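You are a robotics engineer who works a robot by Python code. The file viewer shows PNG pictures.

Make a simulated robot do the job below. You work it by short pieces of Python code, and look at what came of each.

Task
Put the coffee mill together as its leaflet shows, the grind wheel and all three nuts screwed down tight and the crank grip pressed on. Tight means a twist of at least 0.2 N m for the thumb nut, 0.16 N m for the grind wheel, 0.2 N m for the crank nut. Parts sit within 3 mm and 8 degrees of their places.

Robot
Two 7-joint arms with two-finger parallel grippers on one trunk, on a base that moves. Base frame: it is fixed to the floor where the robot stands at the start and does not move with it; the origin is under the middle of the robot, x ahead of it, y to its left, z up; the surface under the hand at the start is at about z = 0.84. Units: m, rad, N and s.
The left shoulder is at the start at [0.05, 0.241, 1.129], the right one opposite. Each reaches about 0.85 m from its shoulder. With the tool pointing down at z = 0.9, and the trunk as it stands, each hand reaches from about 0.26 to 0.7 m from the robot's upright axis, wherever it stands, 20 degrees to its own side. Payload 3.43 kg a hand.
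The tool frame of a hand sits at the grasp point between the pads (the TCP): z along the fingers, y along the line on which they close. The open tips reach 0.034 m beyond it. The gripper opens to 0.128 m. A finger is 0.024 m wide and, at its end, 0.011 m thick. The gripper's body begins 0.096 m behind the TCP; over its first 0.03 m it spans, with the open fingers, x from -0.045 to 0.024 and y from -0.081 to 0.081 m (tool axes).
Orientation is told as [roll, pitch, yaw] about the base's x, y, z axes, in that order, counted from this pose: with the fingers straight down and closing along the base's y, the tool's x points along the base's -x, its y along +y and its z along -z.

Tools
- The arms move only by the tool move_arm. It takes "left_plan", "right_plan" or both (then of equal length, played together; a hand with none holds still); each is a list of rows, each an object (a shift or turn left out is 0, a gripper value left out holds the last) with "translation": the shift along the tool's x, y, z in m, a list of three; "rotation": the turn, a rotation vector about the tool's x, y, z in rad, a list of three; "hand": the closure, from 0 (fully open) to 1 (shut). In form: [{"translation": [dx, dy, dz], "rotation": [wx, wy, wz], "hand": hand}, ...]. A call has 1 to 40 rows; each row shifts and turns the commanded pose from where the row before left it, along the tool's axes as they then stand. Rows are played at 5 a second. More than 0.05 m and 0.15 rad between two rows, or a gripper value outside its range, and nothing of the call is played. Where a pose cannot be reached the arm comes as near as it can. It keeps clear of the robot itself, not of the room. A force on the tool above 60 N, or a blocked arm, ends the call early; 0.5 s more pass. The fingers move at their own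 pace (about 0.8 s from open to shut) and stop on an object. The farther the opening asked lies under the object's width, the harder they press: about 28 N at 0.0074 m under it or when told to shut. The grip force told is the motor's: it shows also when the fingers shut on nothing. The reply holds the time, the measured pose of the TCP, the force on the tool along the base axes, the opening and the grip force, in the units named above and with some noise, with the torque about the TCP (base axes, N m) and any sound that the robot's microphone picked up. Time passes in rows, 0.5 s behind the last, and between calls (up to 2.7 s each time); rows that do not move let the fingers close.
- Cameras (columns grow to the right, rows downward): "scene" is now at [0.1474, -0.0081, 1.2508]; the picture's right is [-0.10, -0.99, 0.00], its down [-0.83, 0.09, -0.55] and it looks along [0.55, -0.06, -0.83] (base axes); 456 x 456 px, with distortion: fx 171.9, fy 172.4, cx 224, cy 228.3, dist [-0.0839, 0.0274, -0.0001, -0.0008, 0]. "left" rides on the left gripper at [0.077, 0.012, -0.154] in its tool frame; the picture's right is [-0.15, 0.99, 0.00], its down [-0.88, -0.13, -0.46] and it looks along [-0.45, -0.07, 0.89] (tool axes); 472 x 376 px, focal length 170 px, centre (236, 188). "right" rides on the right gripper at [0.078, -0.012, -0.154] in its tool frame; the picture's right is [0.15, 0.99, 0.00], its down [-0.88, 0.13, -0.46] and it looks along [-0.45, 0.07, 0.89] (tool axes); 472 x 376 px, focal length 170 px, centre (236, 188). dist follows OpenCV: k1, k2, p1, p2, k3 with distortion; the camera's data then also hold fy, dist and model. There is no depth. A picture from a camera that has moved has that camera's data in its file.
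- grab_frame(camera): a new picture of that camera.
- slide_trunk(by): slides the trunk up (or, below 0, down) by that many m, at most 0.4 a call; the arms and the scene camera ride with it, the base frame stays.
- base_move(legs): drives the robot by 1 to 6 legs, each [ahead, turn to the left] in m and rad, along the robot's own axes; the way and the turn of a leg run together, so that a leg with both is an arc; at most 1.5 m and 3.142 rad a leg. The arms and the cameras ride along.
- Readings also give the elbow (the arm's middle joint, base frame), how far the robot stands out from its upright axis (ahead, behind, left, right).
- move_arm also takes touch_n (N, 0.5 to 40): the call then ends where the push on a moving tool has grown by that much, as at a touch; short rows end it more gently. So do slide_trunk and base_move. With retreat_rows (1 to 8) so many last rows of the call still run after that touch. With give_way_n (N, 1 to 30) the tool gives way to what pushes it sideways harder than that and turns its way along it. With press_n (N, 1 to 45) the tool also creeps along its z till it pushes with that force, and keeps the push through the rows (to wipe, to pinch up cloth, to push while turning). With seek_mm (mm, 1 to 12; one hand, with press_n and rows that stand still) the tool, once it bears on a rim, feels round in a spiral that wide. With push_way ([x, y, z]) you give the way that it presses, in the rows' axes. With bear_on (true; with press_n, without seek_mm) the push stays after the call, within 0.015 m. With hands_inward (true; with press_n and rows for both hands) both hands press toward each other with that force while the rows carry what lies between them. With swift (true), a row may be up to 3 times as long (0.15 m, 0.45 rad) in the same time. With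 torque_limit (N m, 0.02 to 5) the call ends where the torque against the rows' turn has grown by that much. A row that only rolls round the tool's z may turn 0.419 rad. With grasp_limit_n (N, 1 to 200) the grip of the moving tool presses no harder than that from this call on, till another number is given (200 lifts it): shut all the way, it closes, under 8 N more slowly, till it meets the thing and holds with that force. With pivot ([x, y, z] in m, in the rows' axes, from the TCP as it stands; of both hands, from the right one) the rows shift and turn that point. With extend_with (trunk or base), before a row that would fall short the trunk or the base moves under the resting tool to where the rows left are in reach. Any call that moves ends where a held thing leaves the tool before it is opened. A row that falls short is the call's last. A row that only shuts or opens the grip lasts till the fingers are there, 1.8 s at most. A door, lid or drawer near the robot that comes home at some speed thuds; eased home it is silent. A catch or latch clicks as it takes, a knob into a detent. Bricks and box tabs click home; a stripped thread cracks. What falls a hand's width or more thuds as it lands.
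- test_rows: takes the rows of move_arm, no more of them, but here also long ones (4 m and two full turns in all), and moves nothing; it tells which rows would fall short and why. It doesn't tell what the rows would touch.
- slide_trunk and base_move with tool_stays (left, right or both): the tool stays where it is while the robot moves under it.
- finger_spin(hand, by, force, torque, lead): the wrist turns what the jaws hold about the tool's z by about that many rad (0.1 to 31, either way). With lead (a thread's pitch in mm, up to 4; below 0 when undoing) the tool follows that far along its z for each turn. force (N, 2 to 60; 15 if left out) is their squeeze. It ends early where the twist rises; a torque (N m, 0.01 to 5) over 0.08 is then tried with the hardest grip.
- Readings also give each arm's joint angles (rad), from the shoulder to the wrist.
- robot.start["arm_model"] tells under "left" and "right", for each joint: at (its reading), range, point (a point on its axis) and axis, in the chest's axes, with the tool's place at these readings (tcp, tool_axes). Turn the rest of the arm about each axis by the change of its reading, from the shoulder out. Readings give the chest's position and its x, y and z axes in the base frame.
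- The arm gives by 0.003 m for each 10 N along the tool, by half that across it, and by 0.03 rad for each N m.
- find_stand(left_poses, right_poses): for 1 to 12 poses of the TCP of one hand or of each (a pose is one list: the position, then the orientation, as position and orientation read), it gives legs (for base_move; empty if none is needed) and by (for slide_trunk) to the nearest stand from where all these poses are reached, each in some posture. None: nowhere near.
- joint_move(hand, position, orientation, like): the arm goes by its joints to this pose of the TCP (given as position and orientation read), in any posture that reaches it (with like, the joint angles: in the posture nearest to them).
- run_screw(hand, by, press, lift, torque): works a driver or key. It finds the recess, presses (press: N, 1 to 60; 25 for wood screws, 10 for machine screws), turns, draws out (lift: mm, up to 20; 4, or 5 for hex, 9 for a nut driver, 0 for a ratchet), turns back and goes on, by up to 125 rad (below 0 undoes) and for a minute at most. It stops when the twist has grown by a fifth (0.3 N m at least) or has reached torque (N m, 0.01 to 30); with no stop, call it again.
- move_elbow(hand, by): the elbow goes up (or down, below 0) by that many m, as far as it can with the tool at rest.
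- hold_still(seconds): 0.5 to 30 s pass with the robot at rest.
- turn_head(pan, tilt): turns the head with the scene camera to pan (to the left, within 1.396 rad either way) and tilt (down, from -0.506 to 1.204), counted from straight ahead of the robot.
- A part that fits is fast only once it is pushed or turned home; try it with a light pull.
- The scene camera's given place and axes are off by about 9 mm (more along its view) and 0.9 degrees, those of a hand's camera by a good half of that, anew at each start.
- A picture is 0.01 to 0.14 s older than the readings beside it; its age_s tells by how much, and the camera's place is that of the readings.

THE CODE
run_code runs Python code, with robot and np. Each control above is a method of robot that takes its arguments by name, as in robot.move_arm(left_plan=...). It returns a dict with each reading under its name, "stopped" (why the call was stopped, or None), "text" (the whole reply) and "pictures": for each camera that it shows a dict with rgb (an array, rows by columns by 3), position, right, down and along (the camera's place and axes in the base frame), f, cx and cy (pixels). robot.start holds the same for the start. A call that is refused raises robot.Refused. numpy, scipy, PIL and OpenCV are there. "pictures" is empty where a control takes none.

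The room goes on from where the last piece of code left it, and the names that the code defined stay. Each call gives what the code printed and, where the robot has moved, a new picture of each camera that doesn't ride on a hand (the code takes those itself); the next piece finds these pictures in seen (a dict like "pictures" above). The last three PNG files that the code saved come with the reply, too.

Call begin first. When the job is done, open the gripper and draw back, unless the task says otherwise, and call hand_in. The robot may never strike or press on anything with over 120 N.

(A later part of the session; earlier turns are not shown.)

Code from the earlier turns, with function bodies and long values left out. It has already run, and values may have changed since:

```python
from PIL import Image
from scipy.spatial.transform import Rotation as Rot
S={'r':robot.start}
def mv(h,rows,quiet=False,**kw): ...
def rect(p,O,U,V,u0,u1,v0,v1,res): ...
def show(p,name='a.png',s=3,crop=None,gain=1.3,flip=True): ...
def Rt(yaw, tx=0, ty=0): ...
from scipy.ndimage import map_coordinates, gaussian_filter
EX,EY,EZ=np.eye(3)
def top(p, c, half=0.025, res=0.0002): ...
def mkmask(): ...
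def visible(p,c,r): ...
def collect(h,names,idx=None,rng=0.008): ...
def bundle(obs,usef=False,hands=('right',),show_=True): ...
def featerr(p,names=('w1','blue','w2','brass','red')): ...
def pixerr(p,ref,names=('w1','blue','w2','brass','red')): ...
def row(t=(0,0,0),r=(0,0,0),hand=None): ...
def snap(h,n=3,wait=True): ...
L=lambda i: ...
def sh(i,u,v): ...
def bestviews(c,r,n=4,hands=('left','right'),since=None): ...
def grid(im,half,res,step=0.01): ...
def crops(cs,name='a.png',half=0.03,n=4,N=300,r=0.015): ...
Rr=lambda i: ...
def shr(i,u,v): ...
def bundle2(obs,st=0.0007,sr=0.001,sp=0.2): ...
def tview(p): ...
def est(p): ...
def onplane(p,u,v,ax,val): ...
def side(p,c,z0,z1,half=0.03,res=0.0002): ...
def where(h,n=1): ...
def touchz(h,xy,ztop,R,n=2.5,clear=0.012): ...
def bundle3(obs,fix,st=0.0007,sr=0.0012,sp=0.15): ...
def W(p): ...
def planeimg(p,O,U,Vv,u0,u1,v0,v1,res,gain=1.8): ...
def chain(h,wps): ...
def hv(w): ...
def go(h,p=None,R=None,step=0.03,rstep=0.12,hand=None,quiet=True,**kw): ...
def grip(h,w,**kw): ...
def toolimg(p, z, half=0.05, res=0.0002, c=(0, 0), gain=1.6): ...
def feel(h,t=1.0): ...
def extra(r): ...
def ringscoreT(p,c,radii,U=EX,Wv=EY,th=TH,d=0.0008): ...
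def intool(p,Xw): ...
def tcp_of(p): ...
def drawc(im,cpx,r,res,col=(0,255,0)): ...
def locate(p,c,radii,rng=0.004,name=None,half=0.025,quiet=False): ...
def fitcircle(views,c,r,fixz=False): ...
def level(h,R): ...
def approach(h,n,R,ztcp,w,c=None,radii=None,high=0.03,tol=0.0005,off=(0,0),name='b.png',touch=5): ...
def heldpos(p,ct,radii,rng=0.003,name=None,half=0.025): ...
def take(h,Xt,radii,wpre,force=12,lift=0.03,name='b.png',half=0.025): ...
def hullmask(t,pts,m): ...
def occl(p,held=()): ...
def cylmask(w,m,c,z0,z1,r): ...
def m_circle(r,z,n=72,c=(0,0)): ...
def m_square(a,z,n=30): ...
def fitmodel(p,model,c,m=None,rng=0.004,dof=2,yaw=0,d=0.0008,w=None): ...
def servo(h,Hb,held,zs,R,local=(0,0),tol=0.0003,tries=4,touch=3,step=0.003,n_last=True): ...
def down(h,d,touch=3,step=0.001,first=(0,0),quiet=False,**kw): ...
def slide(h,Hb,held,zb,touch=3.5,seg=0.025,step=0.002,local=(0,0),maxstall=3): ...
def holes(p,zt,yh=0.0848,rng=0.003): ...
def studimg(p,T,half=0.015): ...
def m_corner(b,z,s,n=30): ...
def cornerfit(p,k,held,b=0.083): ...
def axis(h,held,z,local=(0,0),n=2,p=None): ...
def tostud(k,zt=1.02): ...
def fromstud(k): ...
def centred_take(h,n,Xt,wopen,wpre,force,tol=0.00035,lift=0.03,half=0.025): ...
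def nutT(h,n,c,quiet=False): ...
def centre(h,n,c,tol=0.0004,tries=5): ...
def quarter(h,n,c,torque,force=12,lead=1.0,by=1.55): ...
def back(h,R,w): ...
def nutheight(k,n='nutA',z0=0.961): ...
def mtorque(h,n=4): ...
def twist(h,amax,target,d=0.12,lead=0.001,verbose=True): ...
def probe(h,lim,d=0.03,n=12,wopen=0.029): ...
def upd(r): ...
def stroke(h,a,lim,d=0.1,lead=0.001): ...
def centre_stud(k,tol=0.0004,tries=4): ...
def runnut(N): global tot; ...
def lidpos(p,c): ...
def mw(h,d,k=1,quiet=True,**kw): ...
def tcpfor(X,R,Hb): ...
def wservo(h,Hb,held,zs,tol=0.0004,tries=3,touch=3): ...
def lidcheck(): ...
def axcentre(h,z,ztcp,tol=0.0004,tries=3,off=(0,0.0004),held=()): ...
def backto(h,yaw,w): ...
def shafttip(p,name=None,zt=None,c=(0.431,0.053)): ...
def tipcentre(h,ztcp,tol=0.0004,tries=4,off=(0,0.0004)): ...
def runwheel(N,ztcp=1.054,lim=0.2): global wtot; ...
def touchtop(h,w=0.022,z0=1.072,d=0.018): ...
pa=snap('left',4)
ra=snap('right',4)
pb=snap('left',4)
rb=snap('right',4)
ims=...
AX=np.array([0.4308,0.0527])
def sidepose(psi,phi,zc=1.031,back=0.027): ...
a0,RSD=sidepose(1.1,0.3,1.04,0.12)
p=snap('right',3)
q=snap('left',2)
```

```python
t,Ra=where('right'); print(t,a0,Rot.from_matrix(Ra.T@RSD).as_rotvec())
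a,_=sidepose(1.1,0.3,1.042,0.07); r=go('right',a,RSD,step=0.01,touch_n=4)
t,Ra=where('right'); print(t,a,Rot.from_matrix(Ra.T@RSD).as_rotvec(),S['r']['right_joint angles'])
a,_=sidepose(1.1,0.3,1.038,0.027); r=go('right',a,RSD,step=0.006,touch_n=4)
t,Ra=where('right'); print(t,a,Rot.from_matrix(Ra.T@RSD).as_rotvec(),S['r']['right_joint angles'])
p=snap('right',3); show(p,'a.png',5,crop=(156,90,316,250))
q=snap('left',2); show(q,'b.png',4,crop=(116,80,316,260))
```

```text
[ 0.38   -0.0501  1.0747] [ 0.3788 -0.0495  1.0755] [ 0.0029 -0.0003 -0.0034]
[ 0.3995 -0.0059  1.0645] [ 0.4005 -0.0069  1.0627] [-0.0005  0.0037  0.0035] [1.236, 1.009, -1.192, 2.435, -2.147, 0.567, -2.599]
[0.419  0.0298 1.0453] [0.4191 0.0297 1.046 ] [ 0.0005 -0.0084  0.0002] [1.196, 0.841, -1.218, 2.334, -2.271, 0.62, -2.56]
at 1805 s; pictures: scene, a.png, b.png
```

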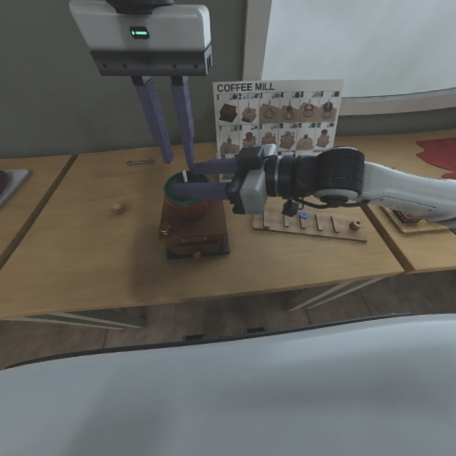

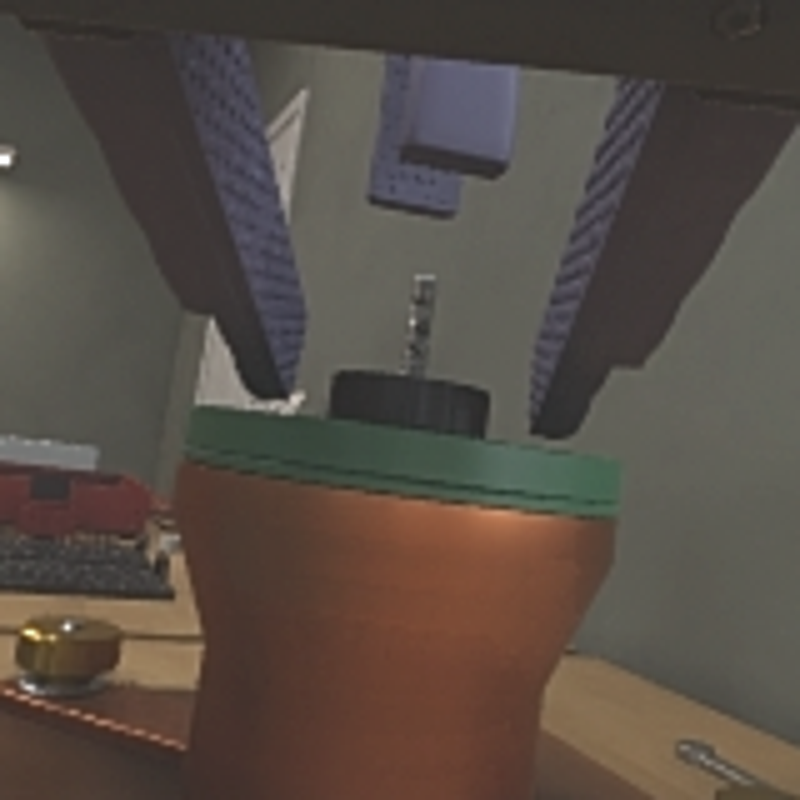

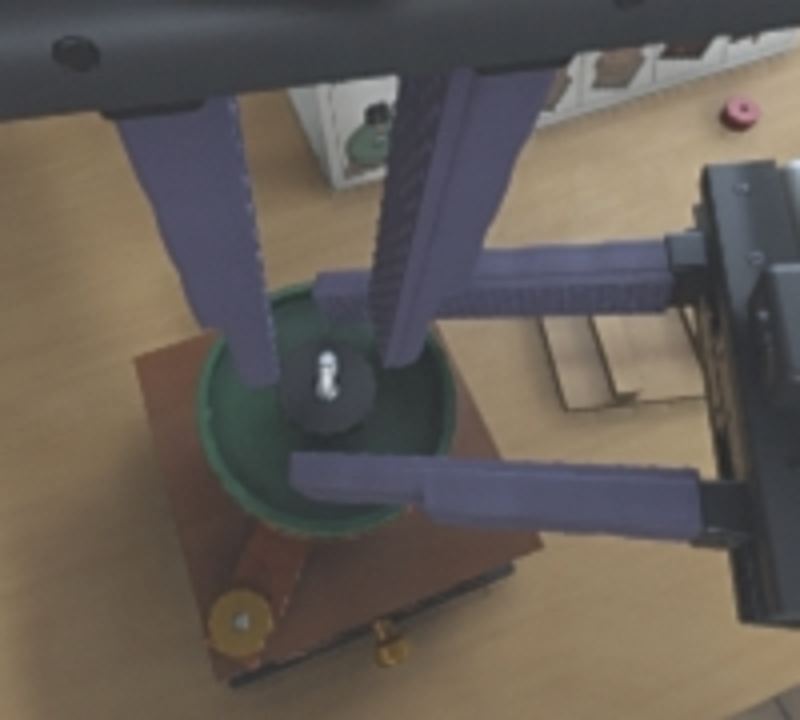

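```python
def sidecheck(name='a.png'):
    p=snap('right',3); w=W(p); c=np.array([AX[0],AX[1],0]); d=c-w['position']; d[2]=0; d/=np.linalg.norm(d); U=np.cross(d,EZ); res=0.0001
    im=rect(w,c,U,EZ,-0.03,0.03,1.0235,1.0265,res).mean((0,2)); gr=np.gradient(gaussian_filter(im,3))
    l=80+np.argmin(gr[80:145]); r_=455+np.argmax(gr[455:520]); X=c+U*((l+r_)/2*res-0.03); X[2]=1.026
    if name: Image.fromarray(np.clip(side(w,c,1.0,1.07,0.04,0.0001)*1.3,0,255).astype(np.uint8)).save(name)
    T=intool(p,X); print('wheel dia %.1f'%((r_-l)*0.1),'world',np.round(X*1000,1),'tool',np.round(T*1000,1)); return p,T
p,T=sidecheck()
grip('right',0.046,quiet=True)
t,Ra=where('right'); zc=(t+0.027*Ra[:,2])[2]; print(zc)
r=mw('right',Ra[:,1]*T[1]*0.8+np.array([0,0,1.030-zc]),8,touch_n=3)
p,T=sidecheck(); t,Ra=where('right'); print((t+0.027*Ra[:,2]))
```

```text
wheel dia 37.4 world [ 430.8   52.7 1026. ] tool [10.5 -0.1 30.3]
1.0369618272164662
wheel dia 38.0 world [ 430.5   52.8 1026. ] tool [ 4.1 -0.7 29.3]
[0.4295 0.0523 1.0306]
at 1810 s; pictures: scene, a.png
```

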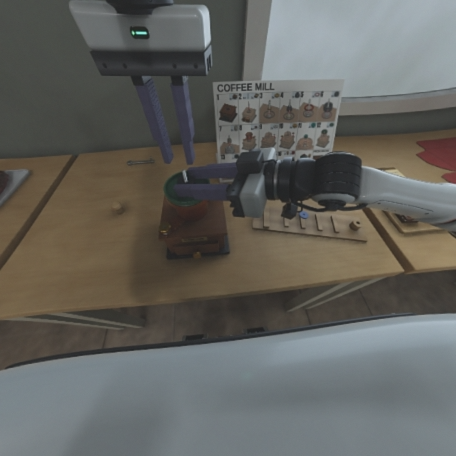

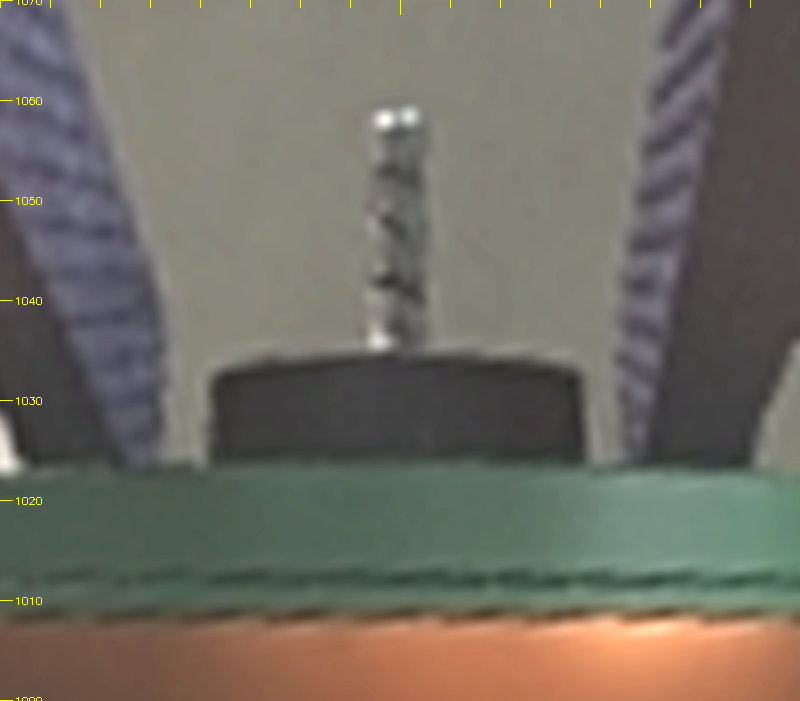

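```python
fw=np.array([np.cos(1.1),np.sin(1.1),0])
t,Ra=where('right'); mw('right',fw*0.0045+Ra[:,1]*(-0.0005),3,touch_n=3)
p,T=sidecheck(None)
grip('right',0.040,quiet=True); grip('right',0.0,grasp_limit_n=10,quiet=True); r=grip('right',0.0,grasp_limit_n=200); print(mtorque('right',3))
grip('left',0.013,quiet=True)
go('left',[AX[0],AX[1],1.097],Rt(-0.5),step=0.008,touch_n=3)
p,X=tipcentre('left',1.097,tol=0.0005)
mw('left',[0,0,-0.016],8,touch_n=3,quiet=False)
p,T=sidecheck()
q=snap('left',2); show(q,'b.png',4,crop=(116,80,316,260))
```

```text
wheel dia 37.9 world [ 430.9   52.6 1026. ] tool [ 5.2 -0.2 24.5]
right t 1813.6 p [0.4212, 0.0317, 1.0373] o [-0.001, -1.265, 1.101] F [-0.4, -1.2, 0.0] T [0.0, -0.01, 0.0] w 0.0368 g 27.9 stop None
   > right joints allow a turn about the tool's z of: [5.236, -1.222]
(array([ 0.0367, -0.05  ,  0.1033]), array([-0.0033,  0.0133,  0.    ]))
  tip err [ 1.15  0.99 -0.8 ] tip world [ 431.5   53.4 1058. ] dia 4.5 tcp [ 431.9   51.5 1096.2]
left t 1823.2 p [0.432, 0.0516, 1.0804] o [0.002, 0.0, -0.496] F [0.4, 0.5, -0.6] T [0.04, 0.0, 0.02] w 0.0127 g 0.0 stop None
   > left joints allow a turn about the tool's z of: [0.698, -5.934]
wheel dia 37.2 world [ 430.6   52.8 1026. ] tool [ 5.3  0.3 24.4]
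at 1824 s; pictures: scene, a.png, b.png
```

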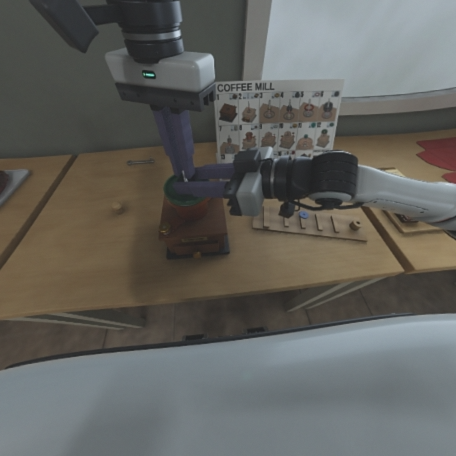

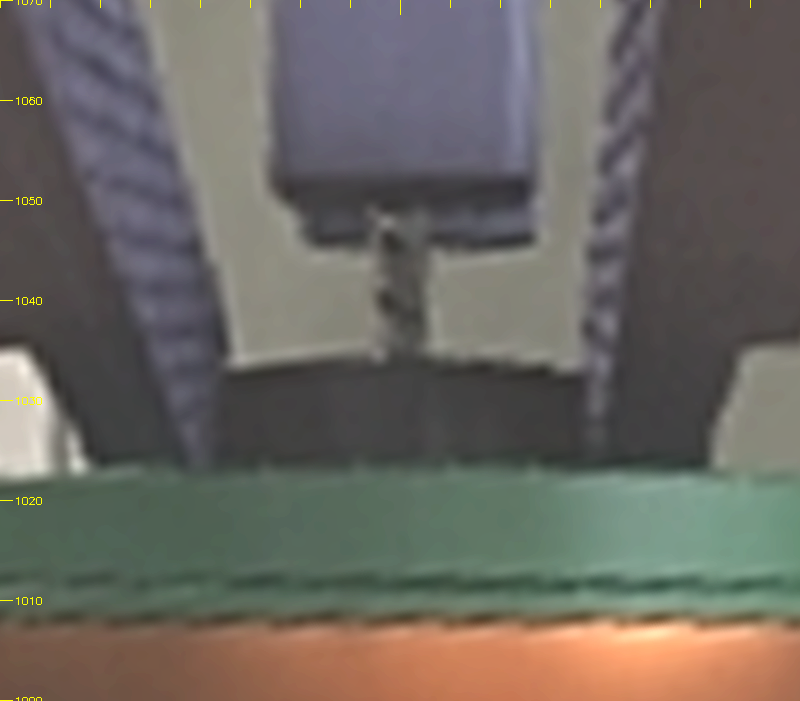

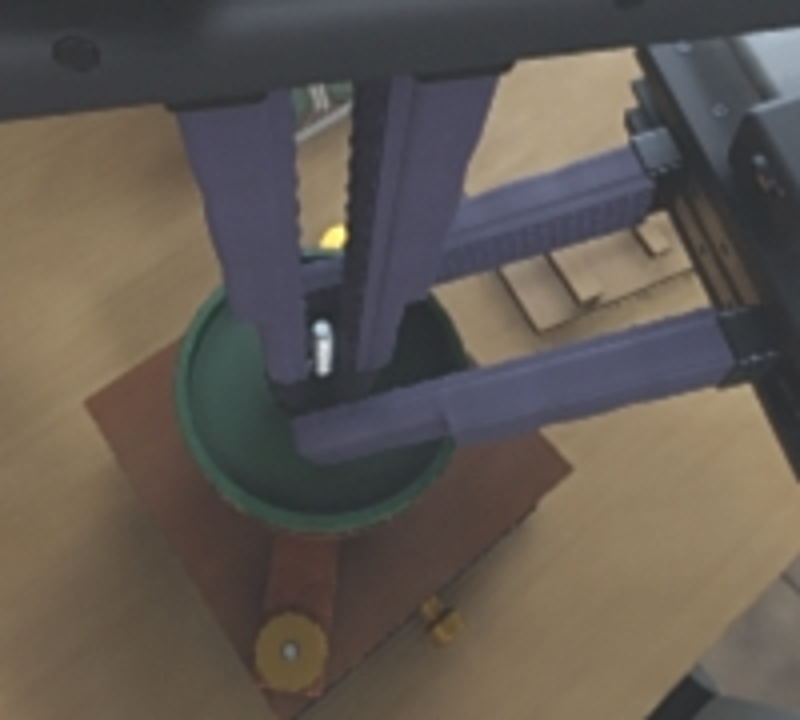

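```python
def both(lrows,rrows,**kw):
    r=upd(robot.move_arm(left_plan=lrows,right_plan=rrows,**kw)); return r
def rd(n=2):
    fs=[];
    for i in range(n):
        r=upd(robot.hold_still(seconds=0.5)); fs.append(np.r_[r['left_mean force'],r['left_torque'],r['right_mean force'],r['right_torque']])
    m=np.mean(fs,0); return m
def shaftstroke(a,lim=0.12,d=0.13,lead=0.0015):
    n=int(round(a/d)); y0=S['r']['left_orientation'][2]; m0=rd(); _,Rr_=where('right'); e=Rr_.T@np.array([0,0,-lead*a/2/np.pi/n])
    r=both([row(r=[0,0,-a/n])]*n,[row(e)]*n,torque_limit=lim)
    m=rd(); turned=(r['left_orientation'][2]-y0+0.5)%(2*np.pi)-0.5
    print('shaft turned %.2f'%turned,'L F',np.round(m[:3],1),'Tz %.2f->%.2f'%(m0[5],m[5]),'w',r['left_width'],'| R F',np.round(m[6:9],1),'Tz %.2f->%.2f'%(m0[11],m[11]),'w',r['right_width'],'z',r['right_position'][2],r['stopped'] or '')
    return r,turned
p,X=tipcentre('left',1.0822,tol=0.0005)
grip('left',0.008,quiet=True); r=grip('left',0.0)
r,a=shaftstroke(1.0,d=0.08); stot=a
if not r['stopped']:
    r,a=shaftstroke(2.14); stot+=a
p,T=sidecheck()
```

```text
tip err [ 0.58 -0.07 -0.02] tip world [ 430.7   52.5 1058. ] dia 4.7 tcp [ 431.1   51.9 1082.2]
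left t 1829.7 p [0.4317, 0.0525, 1.0828] o [0.002, 0.0, -0.498] F [0.9, 1.1, 0.3] T [0.03, -0.05, 0.03] w 0.004 g 27.6 stop None
   > left joints allow a turn about the tool's z of: [0.698, -5.934]
shaft turned 1.00 L F [ 0.1 -0.1  0. ] Tz -0.01->0.00 w 0.0039 | R F [-0.2  0.1  0.1] Tz 0.00->0.04 w 0.0368 z 1.0371 
shaft turned 2.14 L F [-0.1 -0.2 -0.2] Tz -0.01->0.01 w 0.004 | R F [ 0.2 -0.  -0.1] Tz 0.02->0.01 w 0.0368 z 1.0372 
wheel dia 37.9 world [ 430.5   52.8 1026. ] tool [ 5.1  0.7 24.1]
at 1841 s; pictures: scene, a.png
```

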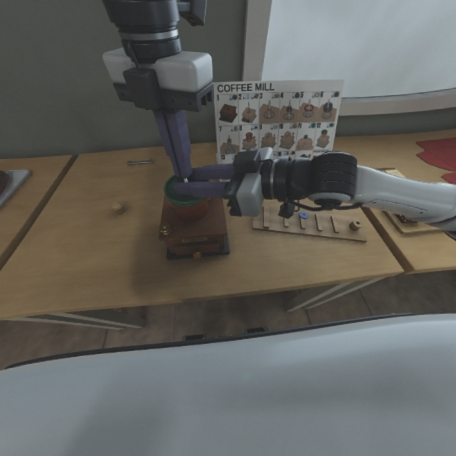

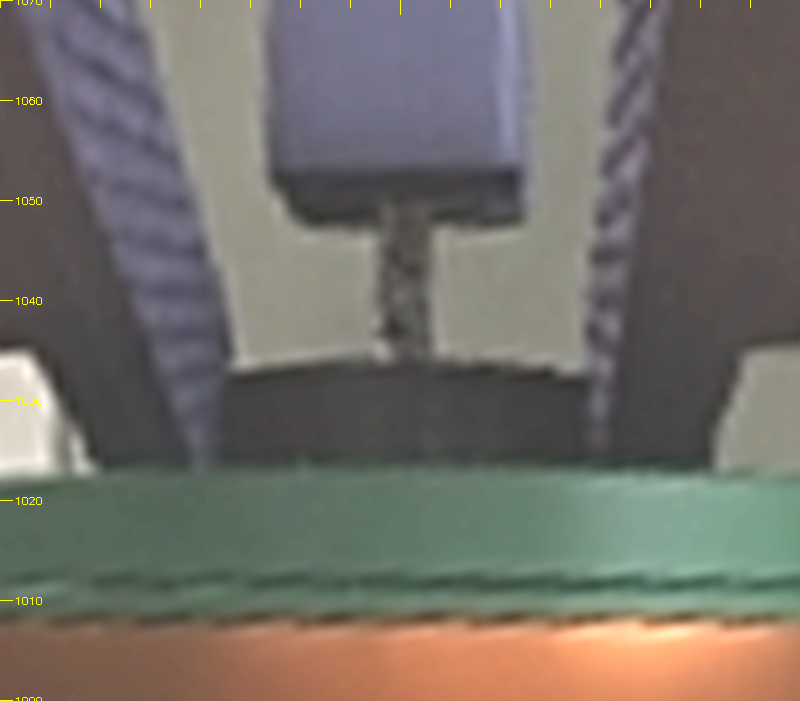

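```python
def wheeltop(n=4):
    p=snap('right',n); w=W(p); c=np.array([AX[0],AX[1],0]); d=c-w['position']; d[2]=0; d/=np.linalg.norm(d); U=np.cross(d,EZ); res=0.0001
    out=[]
    for u0,u1 in ((-0.013,-0.005),(0.005,0.013)):
        im=rect(w,c-d*0.0165,U,EZ,u0,u1,1.015,1.04,res); g=im.mean((1,2)); gr=np.gradient(gaussian_filter(g,3)); k=np.argmin(gr[30:160])+30
        gg=(im[...,1]-im[...,0]).mean(1); g2=np.gradient(gaussian_filter(gg,3)); k2=np.argmax(g2[150:230])+150
        out.append((1.04-k*res,1.04-k2*res))
    o=np.mean(out,0); print('  wheel top %.4f'%o[0],'over lid edge %.1f mm'%((o[0]-o[1])*1000)); return p,o[0]
wheeltop()
r,a=shaftstroke(1.9); stot+=a; wheeltop()
def shaftback(yaw=-0.5,w=0.011):
    y0=S['r']['left_orientation'][2]; a=(y0-yaw)%(2*np.pi); k=max(1,int(np.ceil(a/0.35)))
    mv('left',[row(hand=hv(w))]+[row()]*3,quiet=True); mv('left',[row(r=[0,0,a/k])]*k,quiet=True)
shaftback(); p,X=tipcentre('left',1.0815,tol=0.0006)
grip('left',0.0,quiet=True); r,a=shaftstroke(5.0); stot+=a; wheeltop(); print(stot/2/np.pi)
p,T=sidecheck()
```

```text
wheel top 1.0316 over lid edge 9.5 mm
shaft turned 1.90 L F [-0.1 -0.4  0.1] Tz 0.00->0.00 w 0.0041 | R F [ 0.2  0.  -0. ] Tz 0.01->-0.01 w 0.0368 z 1.0374 
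  wheel top 1.0314 over lid edge 8.6 mm
  tip err [-0.47 -0.57  0.81] tip world [ 432.4   53.4 1058. ] dia 4.3 tcp [ 432.    53.7 1082.3]
shaft turned 5.00 L F [-0.1  1.5  1.6] Tz 0.01->-0.01 w 0.0043 | R F [ 0.1 -1.7 -0.2] Tz -0.01->-0.07 w 0.0368 z 1.0371 
  wheel top 1.0312 over lid edge 8.0 mm
1.5987703884653317
wheel dia 41.7 world [ 431.8   52.3 1026. ] tool [ 4.6 -0.7 24.2]
at 1864 s; pictures: scene, a.png
```

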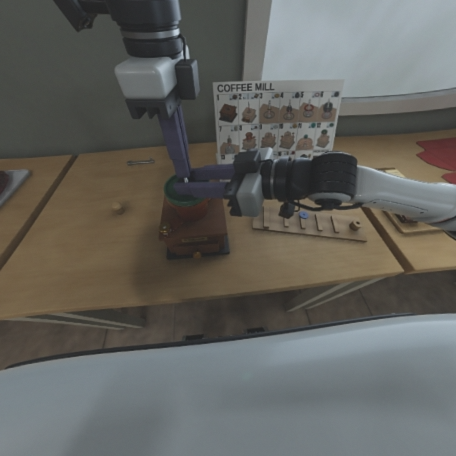

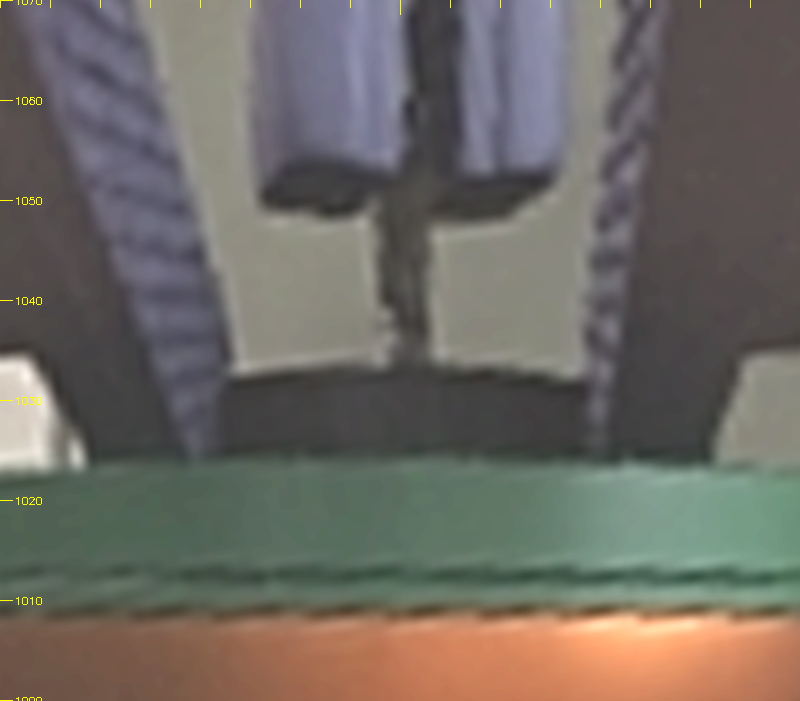

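```python
shaftback(); mw('left',[0,0,0.018],3)
print(rd())
wheeltop(); p,T=sidecheck('a.png'); print(W(p)['position'],S['r']['right_position'],S['r']['right_orientation'])
```

```text
[-0.185  0.015 -0.14   0.005 -0.015  0.02   0.     0.08   0.055 -0.055
  0.035  0.   ]
  wheel top 1.0318 over lid edge 8.8 mm
wheel dia 38.3 world [ 429.9   53.1 1026. ] tool [ 5.2  0.8 24.2]
[ 0.3496 -0.1264  1.0091] [0.4215, 0.0328, 1.0381] [0.001, -1.262, 1.101]
at 1872 s; pictures: scene, a.png
```

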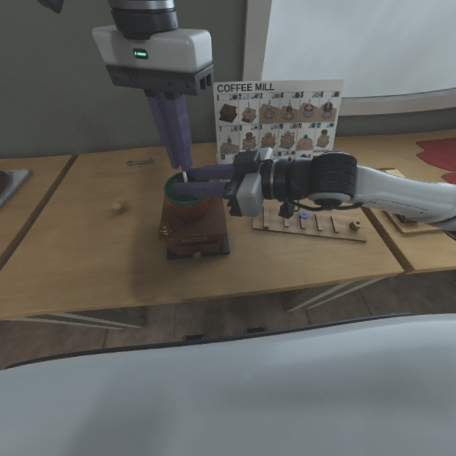

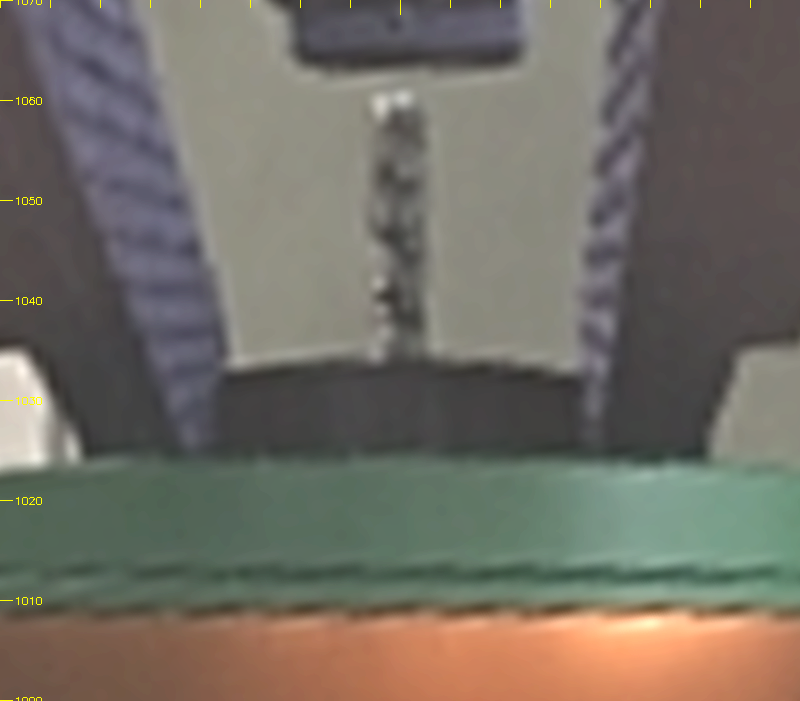

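```python
def regrip_side(zc=1.0295):
    grip('right',0.044,quiet=True); p,T=sidecheck(None); t,Ra=where('right'); s=(AX-t[:2])@fw[:2]/(Ra[:2,2]@fw[:2]); z=(t+s*Ra[:,2])[2]
    dy=T[1]*0.7 if abs(T[1])>0.0006 and abs(T[1])<0.003 else 0
    if abs(z-zc)>0.0008 or dy: mw('right',Ra[:,1]*dy+np.array([0,0,zc-z]),3,touch_n=3)
    p,T=sidecheck('a.png'); t,Ra=where('right'); print('  centre line at the axis z %.4f'%(t+s*Ra[:,2])[2],'s %.4f'%s)
    grip('right',0.040,quiet=True); r=grip('right',0.0,quiet=True); print('  right width',r['right_width'],r['right_contact_force'])
regrip_side(1.030)
p,X=tipcentre('left',1.098,tol=0.0007); mw('left',[0,0,-0.0165],8,touch_n=3); p,X=tipcentre('left',1.0812,tol=0.0006)
grip('left',0.0,quiet=True); r,a=shaftstroke(5.0); stot+=a; wheeltop(); print(stot/2/np.pi)
p,T=sidecheck('b.png')
```

```text
wheel dia 37.6 world [ 430.9   52.7 1026. ] tool [ 5.7  0.2 24.3]
wheel dia 37.7 world [ 430.6   52.8 1026. ] tool [ 3.3 -0.5 24.4]
  centre line at the axis z 1.0297 s 0.0225
  right width 0.0368 [0.1, -0.4, 0.0]
  tip err [ 0.23  0.31 -0.31] tip world [ 431.8   52.5 1058. ] dia 3.9 tcp [ 431.6   51.9 1097.7]
  tip err [-0.6   0.22  0.56] tip world [ 432.9   52.8 1058. ] dia 3.7 tcp [ 432.1   52.6 1081.8]
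shaft turned 5.00 L F [-0.7  1.6  0.6] Tz 0.01->-0.01 w 0.0043 | R F [ 0.7 -1.6  0.1] Tz -0.01->-0.05 w 0.0368 z 1.0351 
  wheel top 1.0291 over lid edge 6.7 mm
2.39457459647843
wheel dia 37.6 world [ 430.7   52.7 1026. ] tool [ 2.6  0.2 23.7]
at 1894 s; pictures: scene, a.png, b.png
```

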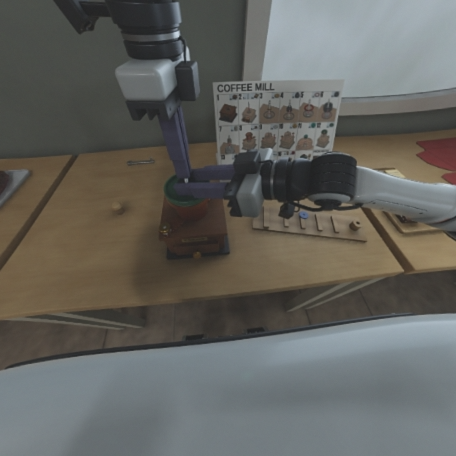

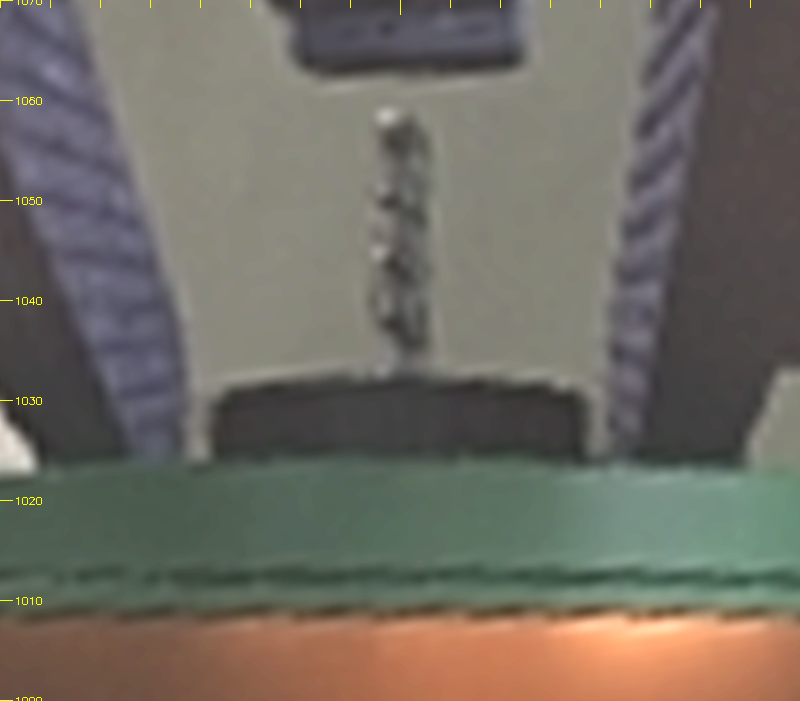

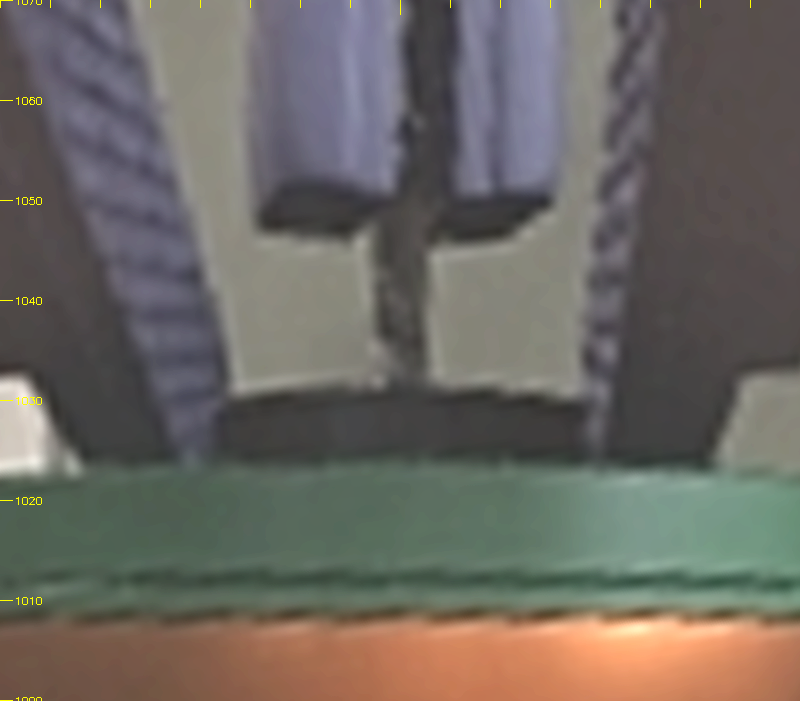

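```python
shaftback(); p,X=tipcentre('left',1.080,tol=0.0006)
grip('left',0.0,quiet=True)
for i in range(4):
    r,a=shaftstroke(1.25,lim=0.12,d=0.1); stot+=a
    if r['stopped']: break
wheeltop(); print(stot/2/np.pi)
```

```text
tip err [ 0.24 -0.23  0.63] tip world [ 432.1   52.8 1058. ] dia 4.3 tcp [ 432.2   52.6 1080.6]
shaft turned 1.25 L F [1.2 3.2 0.3] Tz 0.03->-0.03 w 0.0045 | R F [-1.6 -3.  -0.2] Tz 0.01->0.01 w 0.0368 z 1.035 
shaft turned 1.25 L F [-1.6  3.2  0.5] Tz -0.03->-0.01 w 0.0046 | R F [ 0.8 -3.5 -0.3] Tz 0.01->-0.01 w 0.0368 z 1.0355 
shaft turned 1.25 L F [-0.7  0.8  0.1] Tz -0.01->0.00 w 0.0045 | R F [ 1.1 -1.1 -0.1] Tz -0.05->-0.01 w 0.0361 z 1.0361 
shaft turned 1.25 L F [-3.   0.4  1.1] Tz -0.00->-0.01 w 0.0046 | R F [ 2.9 -0.8 -0.1] Tz -0.01->-0.03 w 0.0361 z 1.0358 
  wheel top 1.0293 over lid edge 6.0 mm
3.19053795943462
at 1919 s; pictures: scene
```

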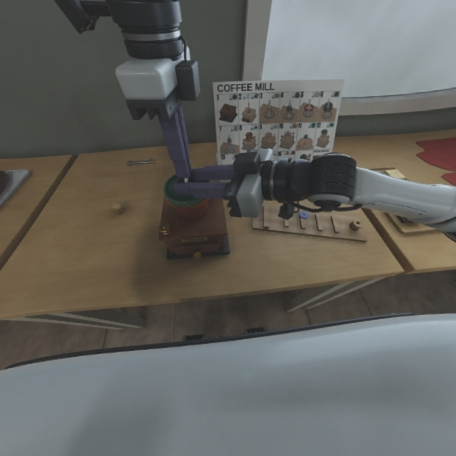

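```python
shaftback(); mw('left',[0,0,0.018],3)
p,T=sidecheck('b.png')
regrip_side(1.030); wheeltop()
```

```text
wheel dia 38.5 world [ 430.5   52.8 1026. ] tool [ 3.4  1.1 23.9]
wheel dia 38.1 world [ 431.5   52.4 1026. ] tool [ 4.1 -0.  24. ]
wheel dia 37.9 world [ 431.5   52.4 1026. ] tool [ 4.  0. 24.]
  centre line at the axis z 1.0302 s 0.0227
  right width 0.0368 [0.1, -0.3, 0.2]
  wheel top 1.0285 over lid edge 5.0 mm
at 1930 s; pictures: scene, b.png, a.png
```

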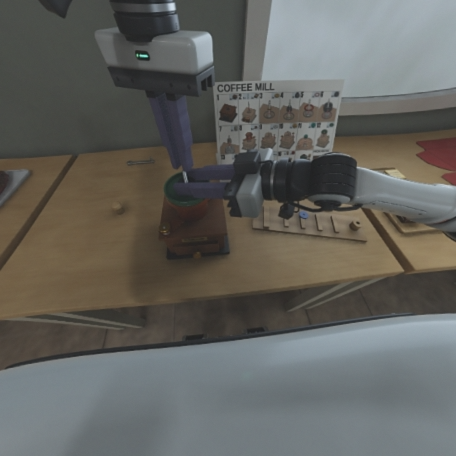

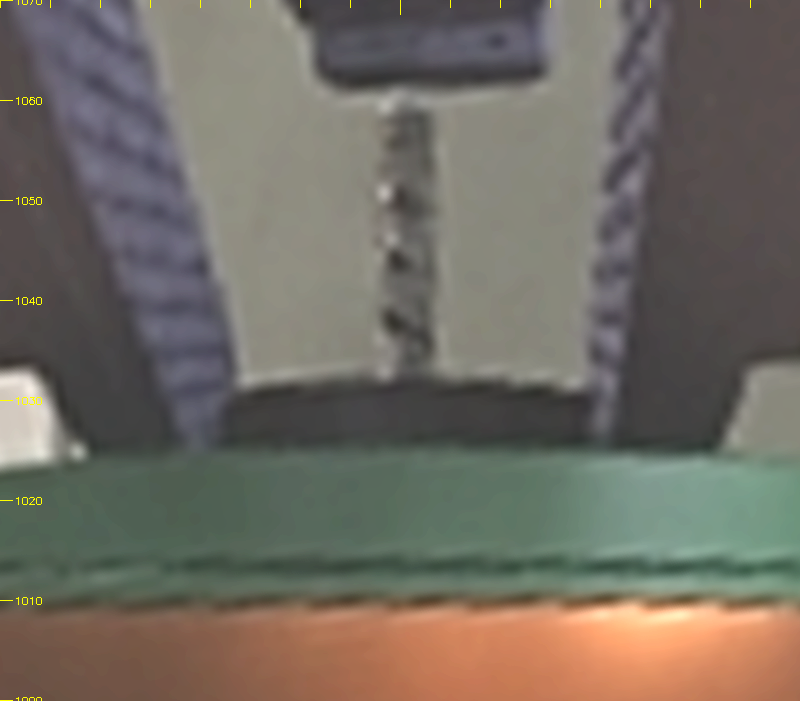

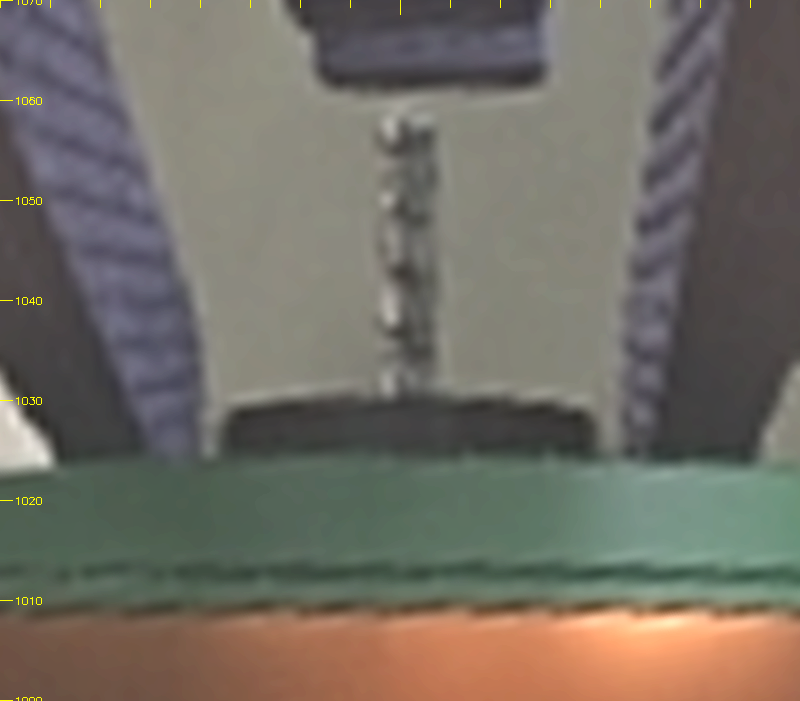

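```python
mw('left',[0,0,0.002],1)
ZTIP=1.059
p,X=tipcentre('left',1.098,tol=0.0007); mw('left',[0,0,-0.017],8,touch_n=3); p,X=tipcentre('left',1.0805,tol=0.0005)
grip('left',0.0,quiet=True)
for i in range(5):
    r,a=shaftstroke(1.0,lim=0.12,d=0.08,lead=0.00125); stot+=a
    if r['stopped']: break
wheeltop(); print(stot/2/np.pi)
```

```text
tip err [0.08 0.11 0.92] tip world [ 431.7   52.4 1059. ] dia 4.0 tcp [ 431.4   52.1 1098.9]
  tip err [0.33 0.73 0.01] tip world [ 430.4   53.8 1059. ] dia 4.3 tcp [ 430.2   52.7 1080.5]
shaft turned 1.00 L F [-0.4  0.4 -0. ] Tz 0.01->-0.01 w 0.0043 | R F [ 0.4 -0.2  0. ] Tz -0.02->0.01 w 0.0368 z 1.0367 
shaft turned 1.00 L F [-0.2  1.7 -0. ] Tz -0.04->-0.04 w 0.0044 | R F [ 0.1 -1.8 -0. ] Tz 0.01->0.01 w 0.0368 z 1.0366 
shaft turned 1.00 L F [0.2 0.1 2.4] Tz -0.01->0.02 w 0.0045 | R F [ 0.3 -0.3 -0.4] Tz 0.01->0.01 w 0.0368 z 1.0366 
shaft turned 1.00 L F [-0.3  0.1 -0.1] Tz 0.02->-0.01 w 0.0045 | R F [0.5 0.3 0.1] Tz -0.02->0.03 w 0.0368 z 1.0365 
shaft turned 1.00 L F [-0.2 -0.2 -0. ] Tz -0.01->0.01 w 0.0045 | R F [ 0.5 -0.1 -0.1] Tz 0.01->0.01 w 0.0368 z 1.0366 
  wheel top 1.0283 over lid edge 4.7 mm
3.9871379421631774
at 1964 s; pictures: scene
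```

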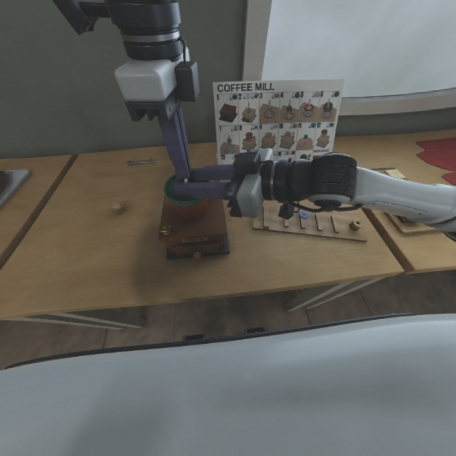

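```python
def freelen(n=5,name='a.png'):
    p=snap('right',n); w=W(p); c=np.array([AX[0],AX[1],0]); d=c-w['position']; d[2]=0; d/=np.linalg.norm(d); U=np.cross(d,EZ); res=0.0001
    im=np.clip(side(w,c,1.015,1.068,0.025,0.00008)*1.3,0,255).astype(np.uint8); Image.fromarray(im).save(name); return p
shaftback(); mw('left',[0,0,0.022],3)
p=freelen(name='b.png')
grip('right',0.044,quiet=True); p=freelen(name='a.png'); wheeltop()
```

```text
wheel top 1.0283 over lid edge 4.9 mm
at 1973 s; pictures: scene, b.png, a.png
```

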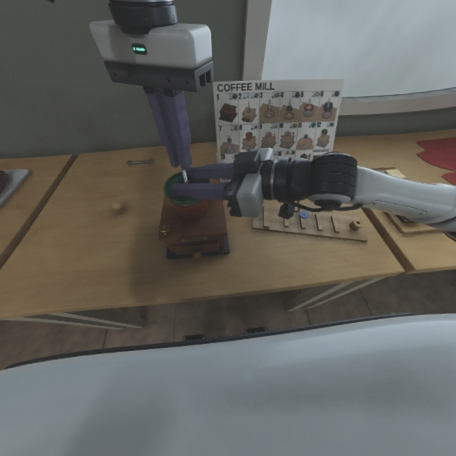

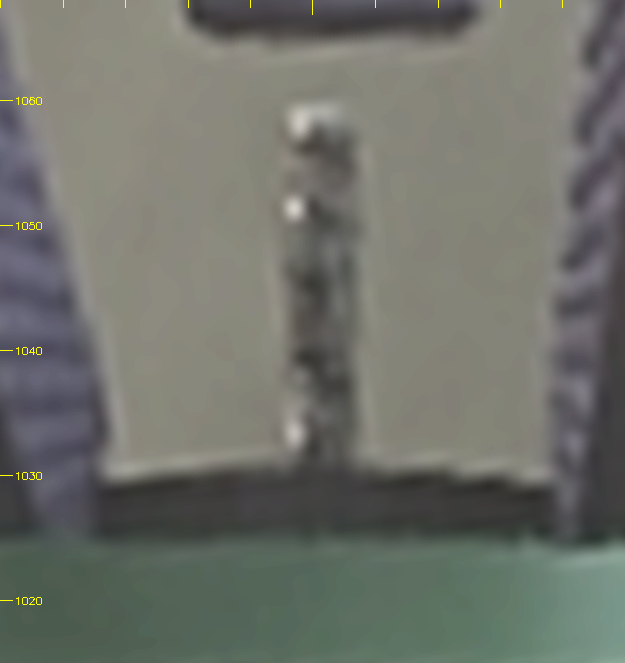

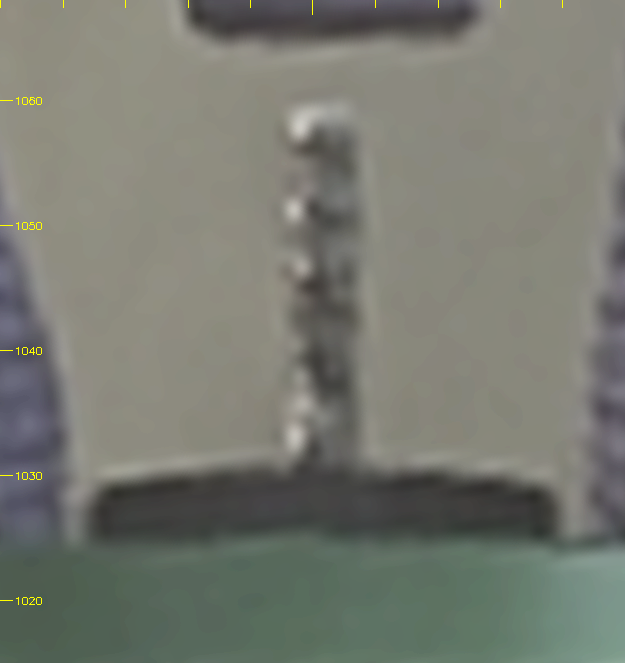

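```python
ZTIP=1.0595
p,X=tipcentre('left',1.100,tol=0.0007); mw('left',[0,0,-0.022],8,touch_n=3); p,X=tipcentre('left',1.079,tol=0.0005)
grip('left',0.0,quiet=True)
def dprobe(lim,a=0.5,d=0.05):
    n=int(round(abs(a)/d)); y0=S['r']['left_orientation'][2]
    r=upd(robot.move_arm(left_plan=[row(r=[0,0,-a/n])]*n,torque_limit=lim))
    print('limit',lim,'turned %.3f'%((r['left_orientation'][2]-y0+np.pi)%(2*np.pi)-np.pi),'STOP' if r['stopped'] else 'free','Tz L',r['left_torque'][2],'R',r['right_torque'][2],'w',r['left_width'],r['right_width'])
    return r
print('wheel free'); dprobe(0.03); dprobe(0.05)
grip('right',0.040,quiet=True); grip('right',0.0,quiet=True)
print('wheel held')
for lim in (0.03,0.05,0.07,0.09): dprobe(lim)
```

```text
tip err [ 0.44 -0.55  0.61] tip world [ 430.3   53.1 1059.5] dia 4.6 tcp [ 430.7   53.1 1100.6]
  tip err [-0.48  0.43 -0.87] tip world [ 432.3   53.7 1059.5] dia 4.1 tcp [ 431.5   53.2 1078.1]
wheel free
limit 0.03 turned 0.502 free Tz L -0.03 R 0.0 w 0.0046 0.0436
limit 0.05 turned 0.495 free Tz L -0.01 R -0.02 w 0.0046 0.0436
wheel held
limit 0.03 turned 0.016 STOP Tz L 0.05 R -0.03 w 0.0046 0.0364
limit 0.05 turned 0.399 STOP Tz L -0.02 R 0.0 w 0.0045 0.0364
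limit 0.07 turned 0.499 free Tz L -0.05 R 0.03 w 0.0047 0.0364
limit 0.09 turned 0.499 free Tz L -0.03 R 0.08 w 0.0047 0.0364
at 1997 s; pictures: scene
```

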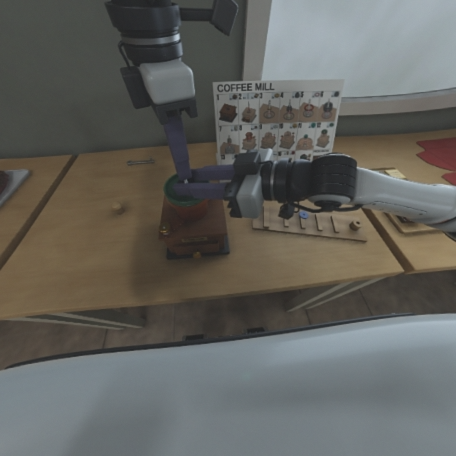

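```python
lim=0.07
for i in range(7):
    if S['r']['left_orientation'][2]<-1.9 and S['r']['left_orientation'][2]>-2.2: break
    r=dprobe(lim,a=0.4); m=rd(2); print('     rest Tz L %.3f R %.3f'%(m[5],m[11]),'F',np.round(m[:3],1))
    if r['stopped']: lim+=0.03
print(S['r']['left_orientation'])
```

```text
limit 0.07 turned 0.396 free Tz L -0.02 R 0.04 w 0.0046 0.0364
     rest Tz L 0.020 R -0.025 F [1.2 1.9 0.3]
limit 0.07 turned 0.398 free Tz L -0.01 R 0.03 w 0.0046 0.0364
     rest Tz L 0.005 R 0.020 F [1.3 0.9 0.1]
limit 0.07 turned 0.405 free Tz L -0.02 R 0.04 w 0.0046 0.0364
     rest Tz L -0.035 R 0.045 F [0.5 0.6 0. ]
limit 0.07 turned 0.399 free Tz L -0.02 R 0.05 w 0.0047 0.0364
     rest Tz L -0.020 R 0.015 F [-0.2  0.4 -0. ]
limit 0.07 turned 0.397 free Tz L -0.01 R 0.05 w 0.0047 0.0364
     rest Tz L 0.010 R -0.010 F [ 0.3 -0.2  0.1]
limit 0.07 turned 0.404 free Tz L -0.01 R 0.01 w 0.0046 0.0364
     rest Tz L -0.045 R 0.015 F [ 0.4 -0.1  0.1]
[0.007, 0.005, -1.977]
at 2017 s; pictures: scene
```

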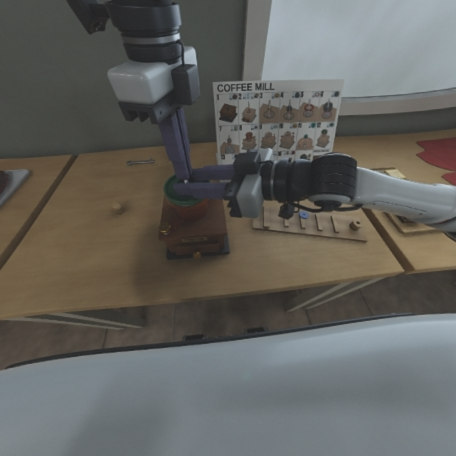

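```python
stot+=3.8
shaftback(); mw('left',[0,0,0.024],3)
p=freelen(name='b.png')
grip('right',0.044,quiet=True); p=freelen(name='a.png'); wheeltop()
```

```text
wheel top 1.0269 over lid edge 3.2 mm
at 2025 s; pictures: scene, b.png, a.png
```

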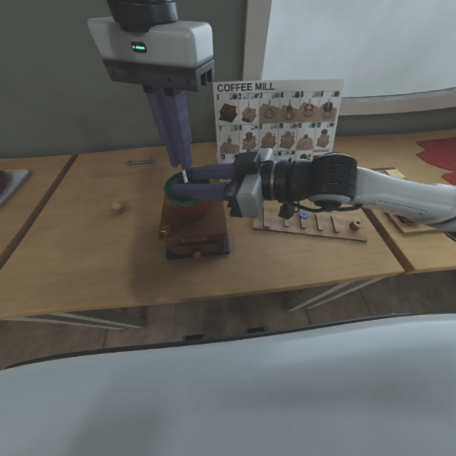

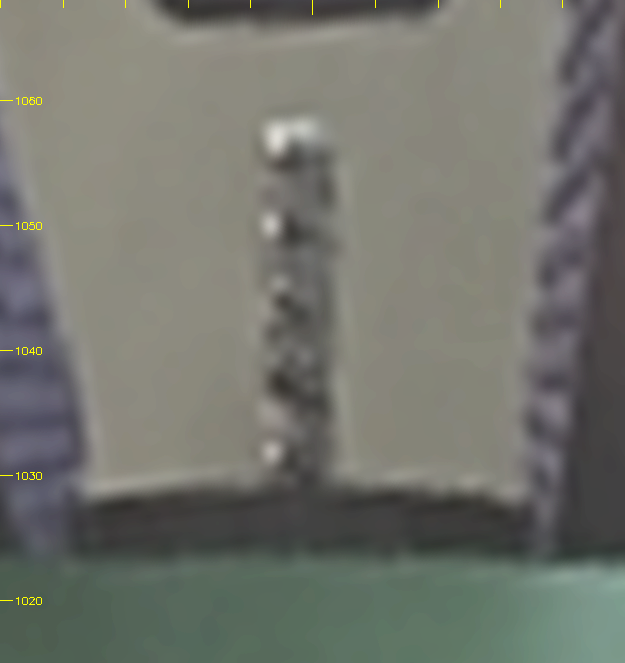

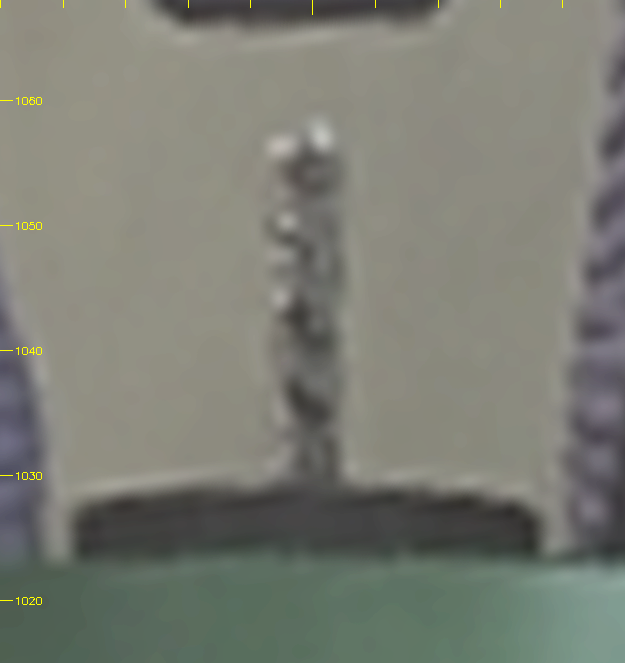

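```python
p,X=tipcentre('left',1.100,tol=0.0007); mw('left',[0,0,-0.022],8,touch_n=3); p,X=tipcentre('left',1.078,tol=0.0005)
grip('left',0.0,quiet=True)
print('wheel free'); dprobe(0.06,a=1.0,d=0.2)
grip('right',0.040,quiet=True); grip('right',0.0,quiet=True)
print('wheel held')
for lim in (0.06,0.09,0.12): 
    r=dprobe(lim,a=1.0,d=0.2)
    if not r['stopped']: break
print(S['r']['left_orientation'])
```

```text
tip err [ 0.27  0.58 -0.41] tip world [ 430.7   53.5 1059.5] dia 4.8 tcp [ 430.1   52.5 1099.6]
  tip err [ 0.34 -0.44  0.27] tip world [ 431.3   53.5 1059.5] dia 4.3 tcp [ 431.4   53.3 1078.3]
wheel free
limit 0.06 turned 1.004 free Tz L -0.02 R 0.01 w 0.0045 0.0436
wheel held
limit 0.06 turned 1.000 free Tz L 0.01 R 0.05 w 0.0045 0.0344
[-0.007, -0.005, 1.498]
at 2038 s; pictures: scene
```

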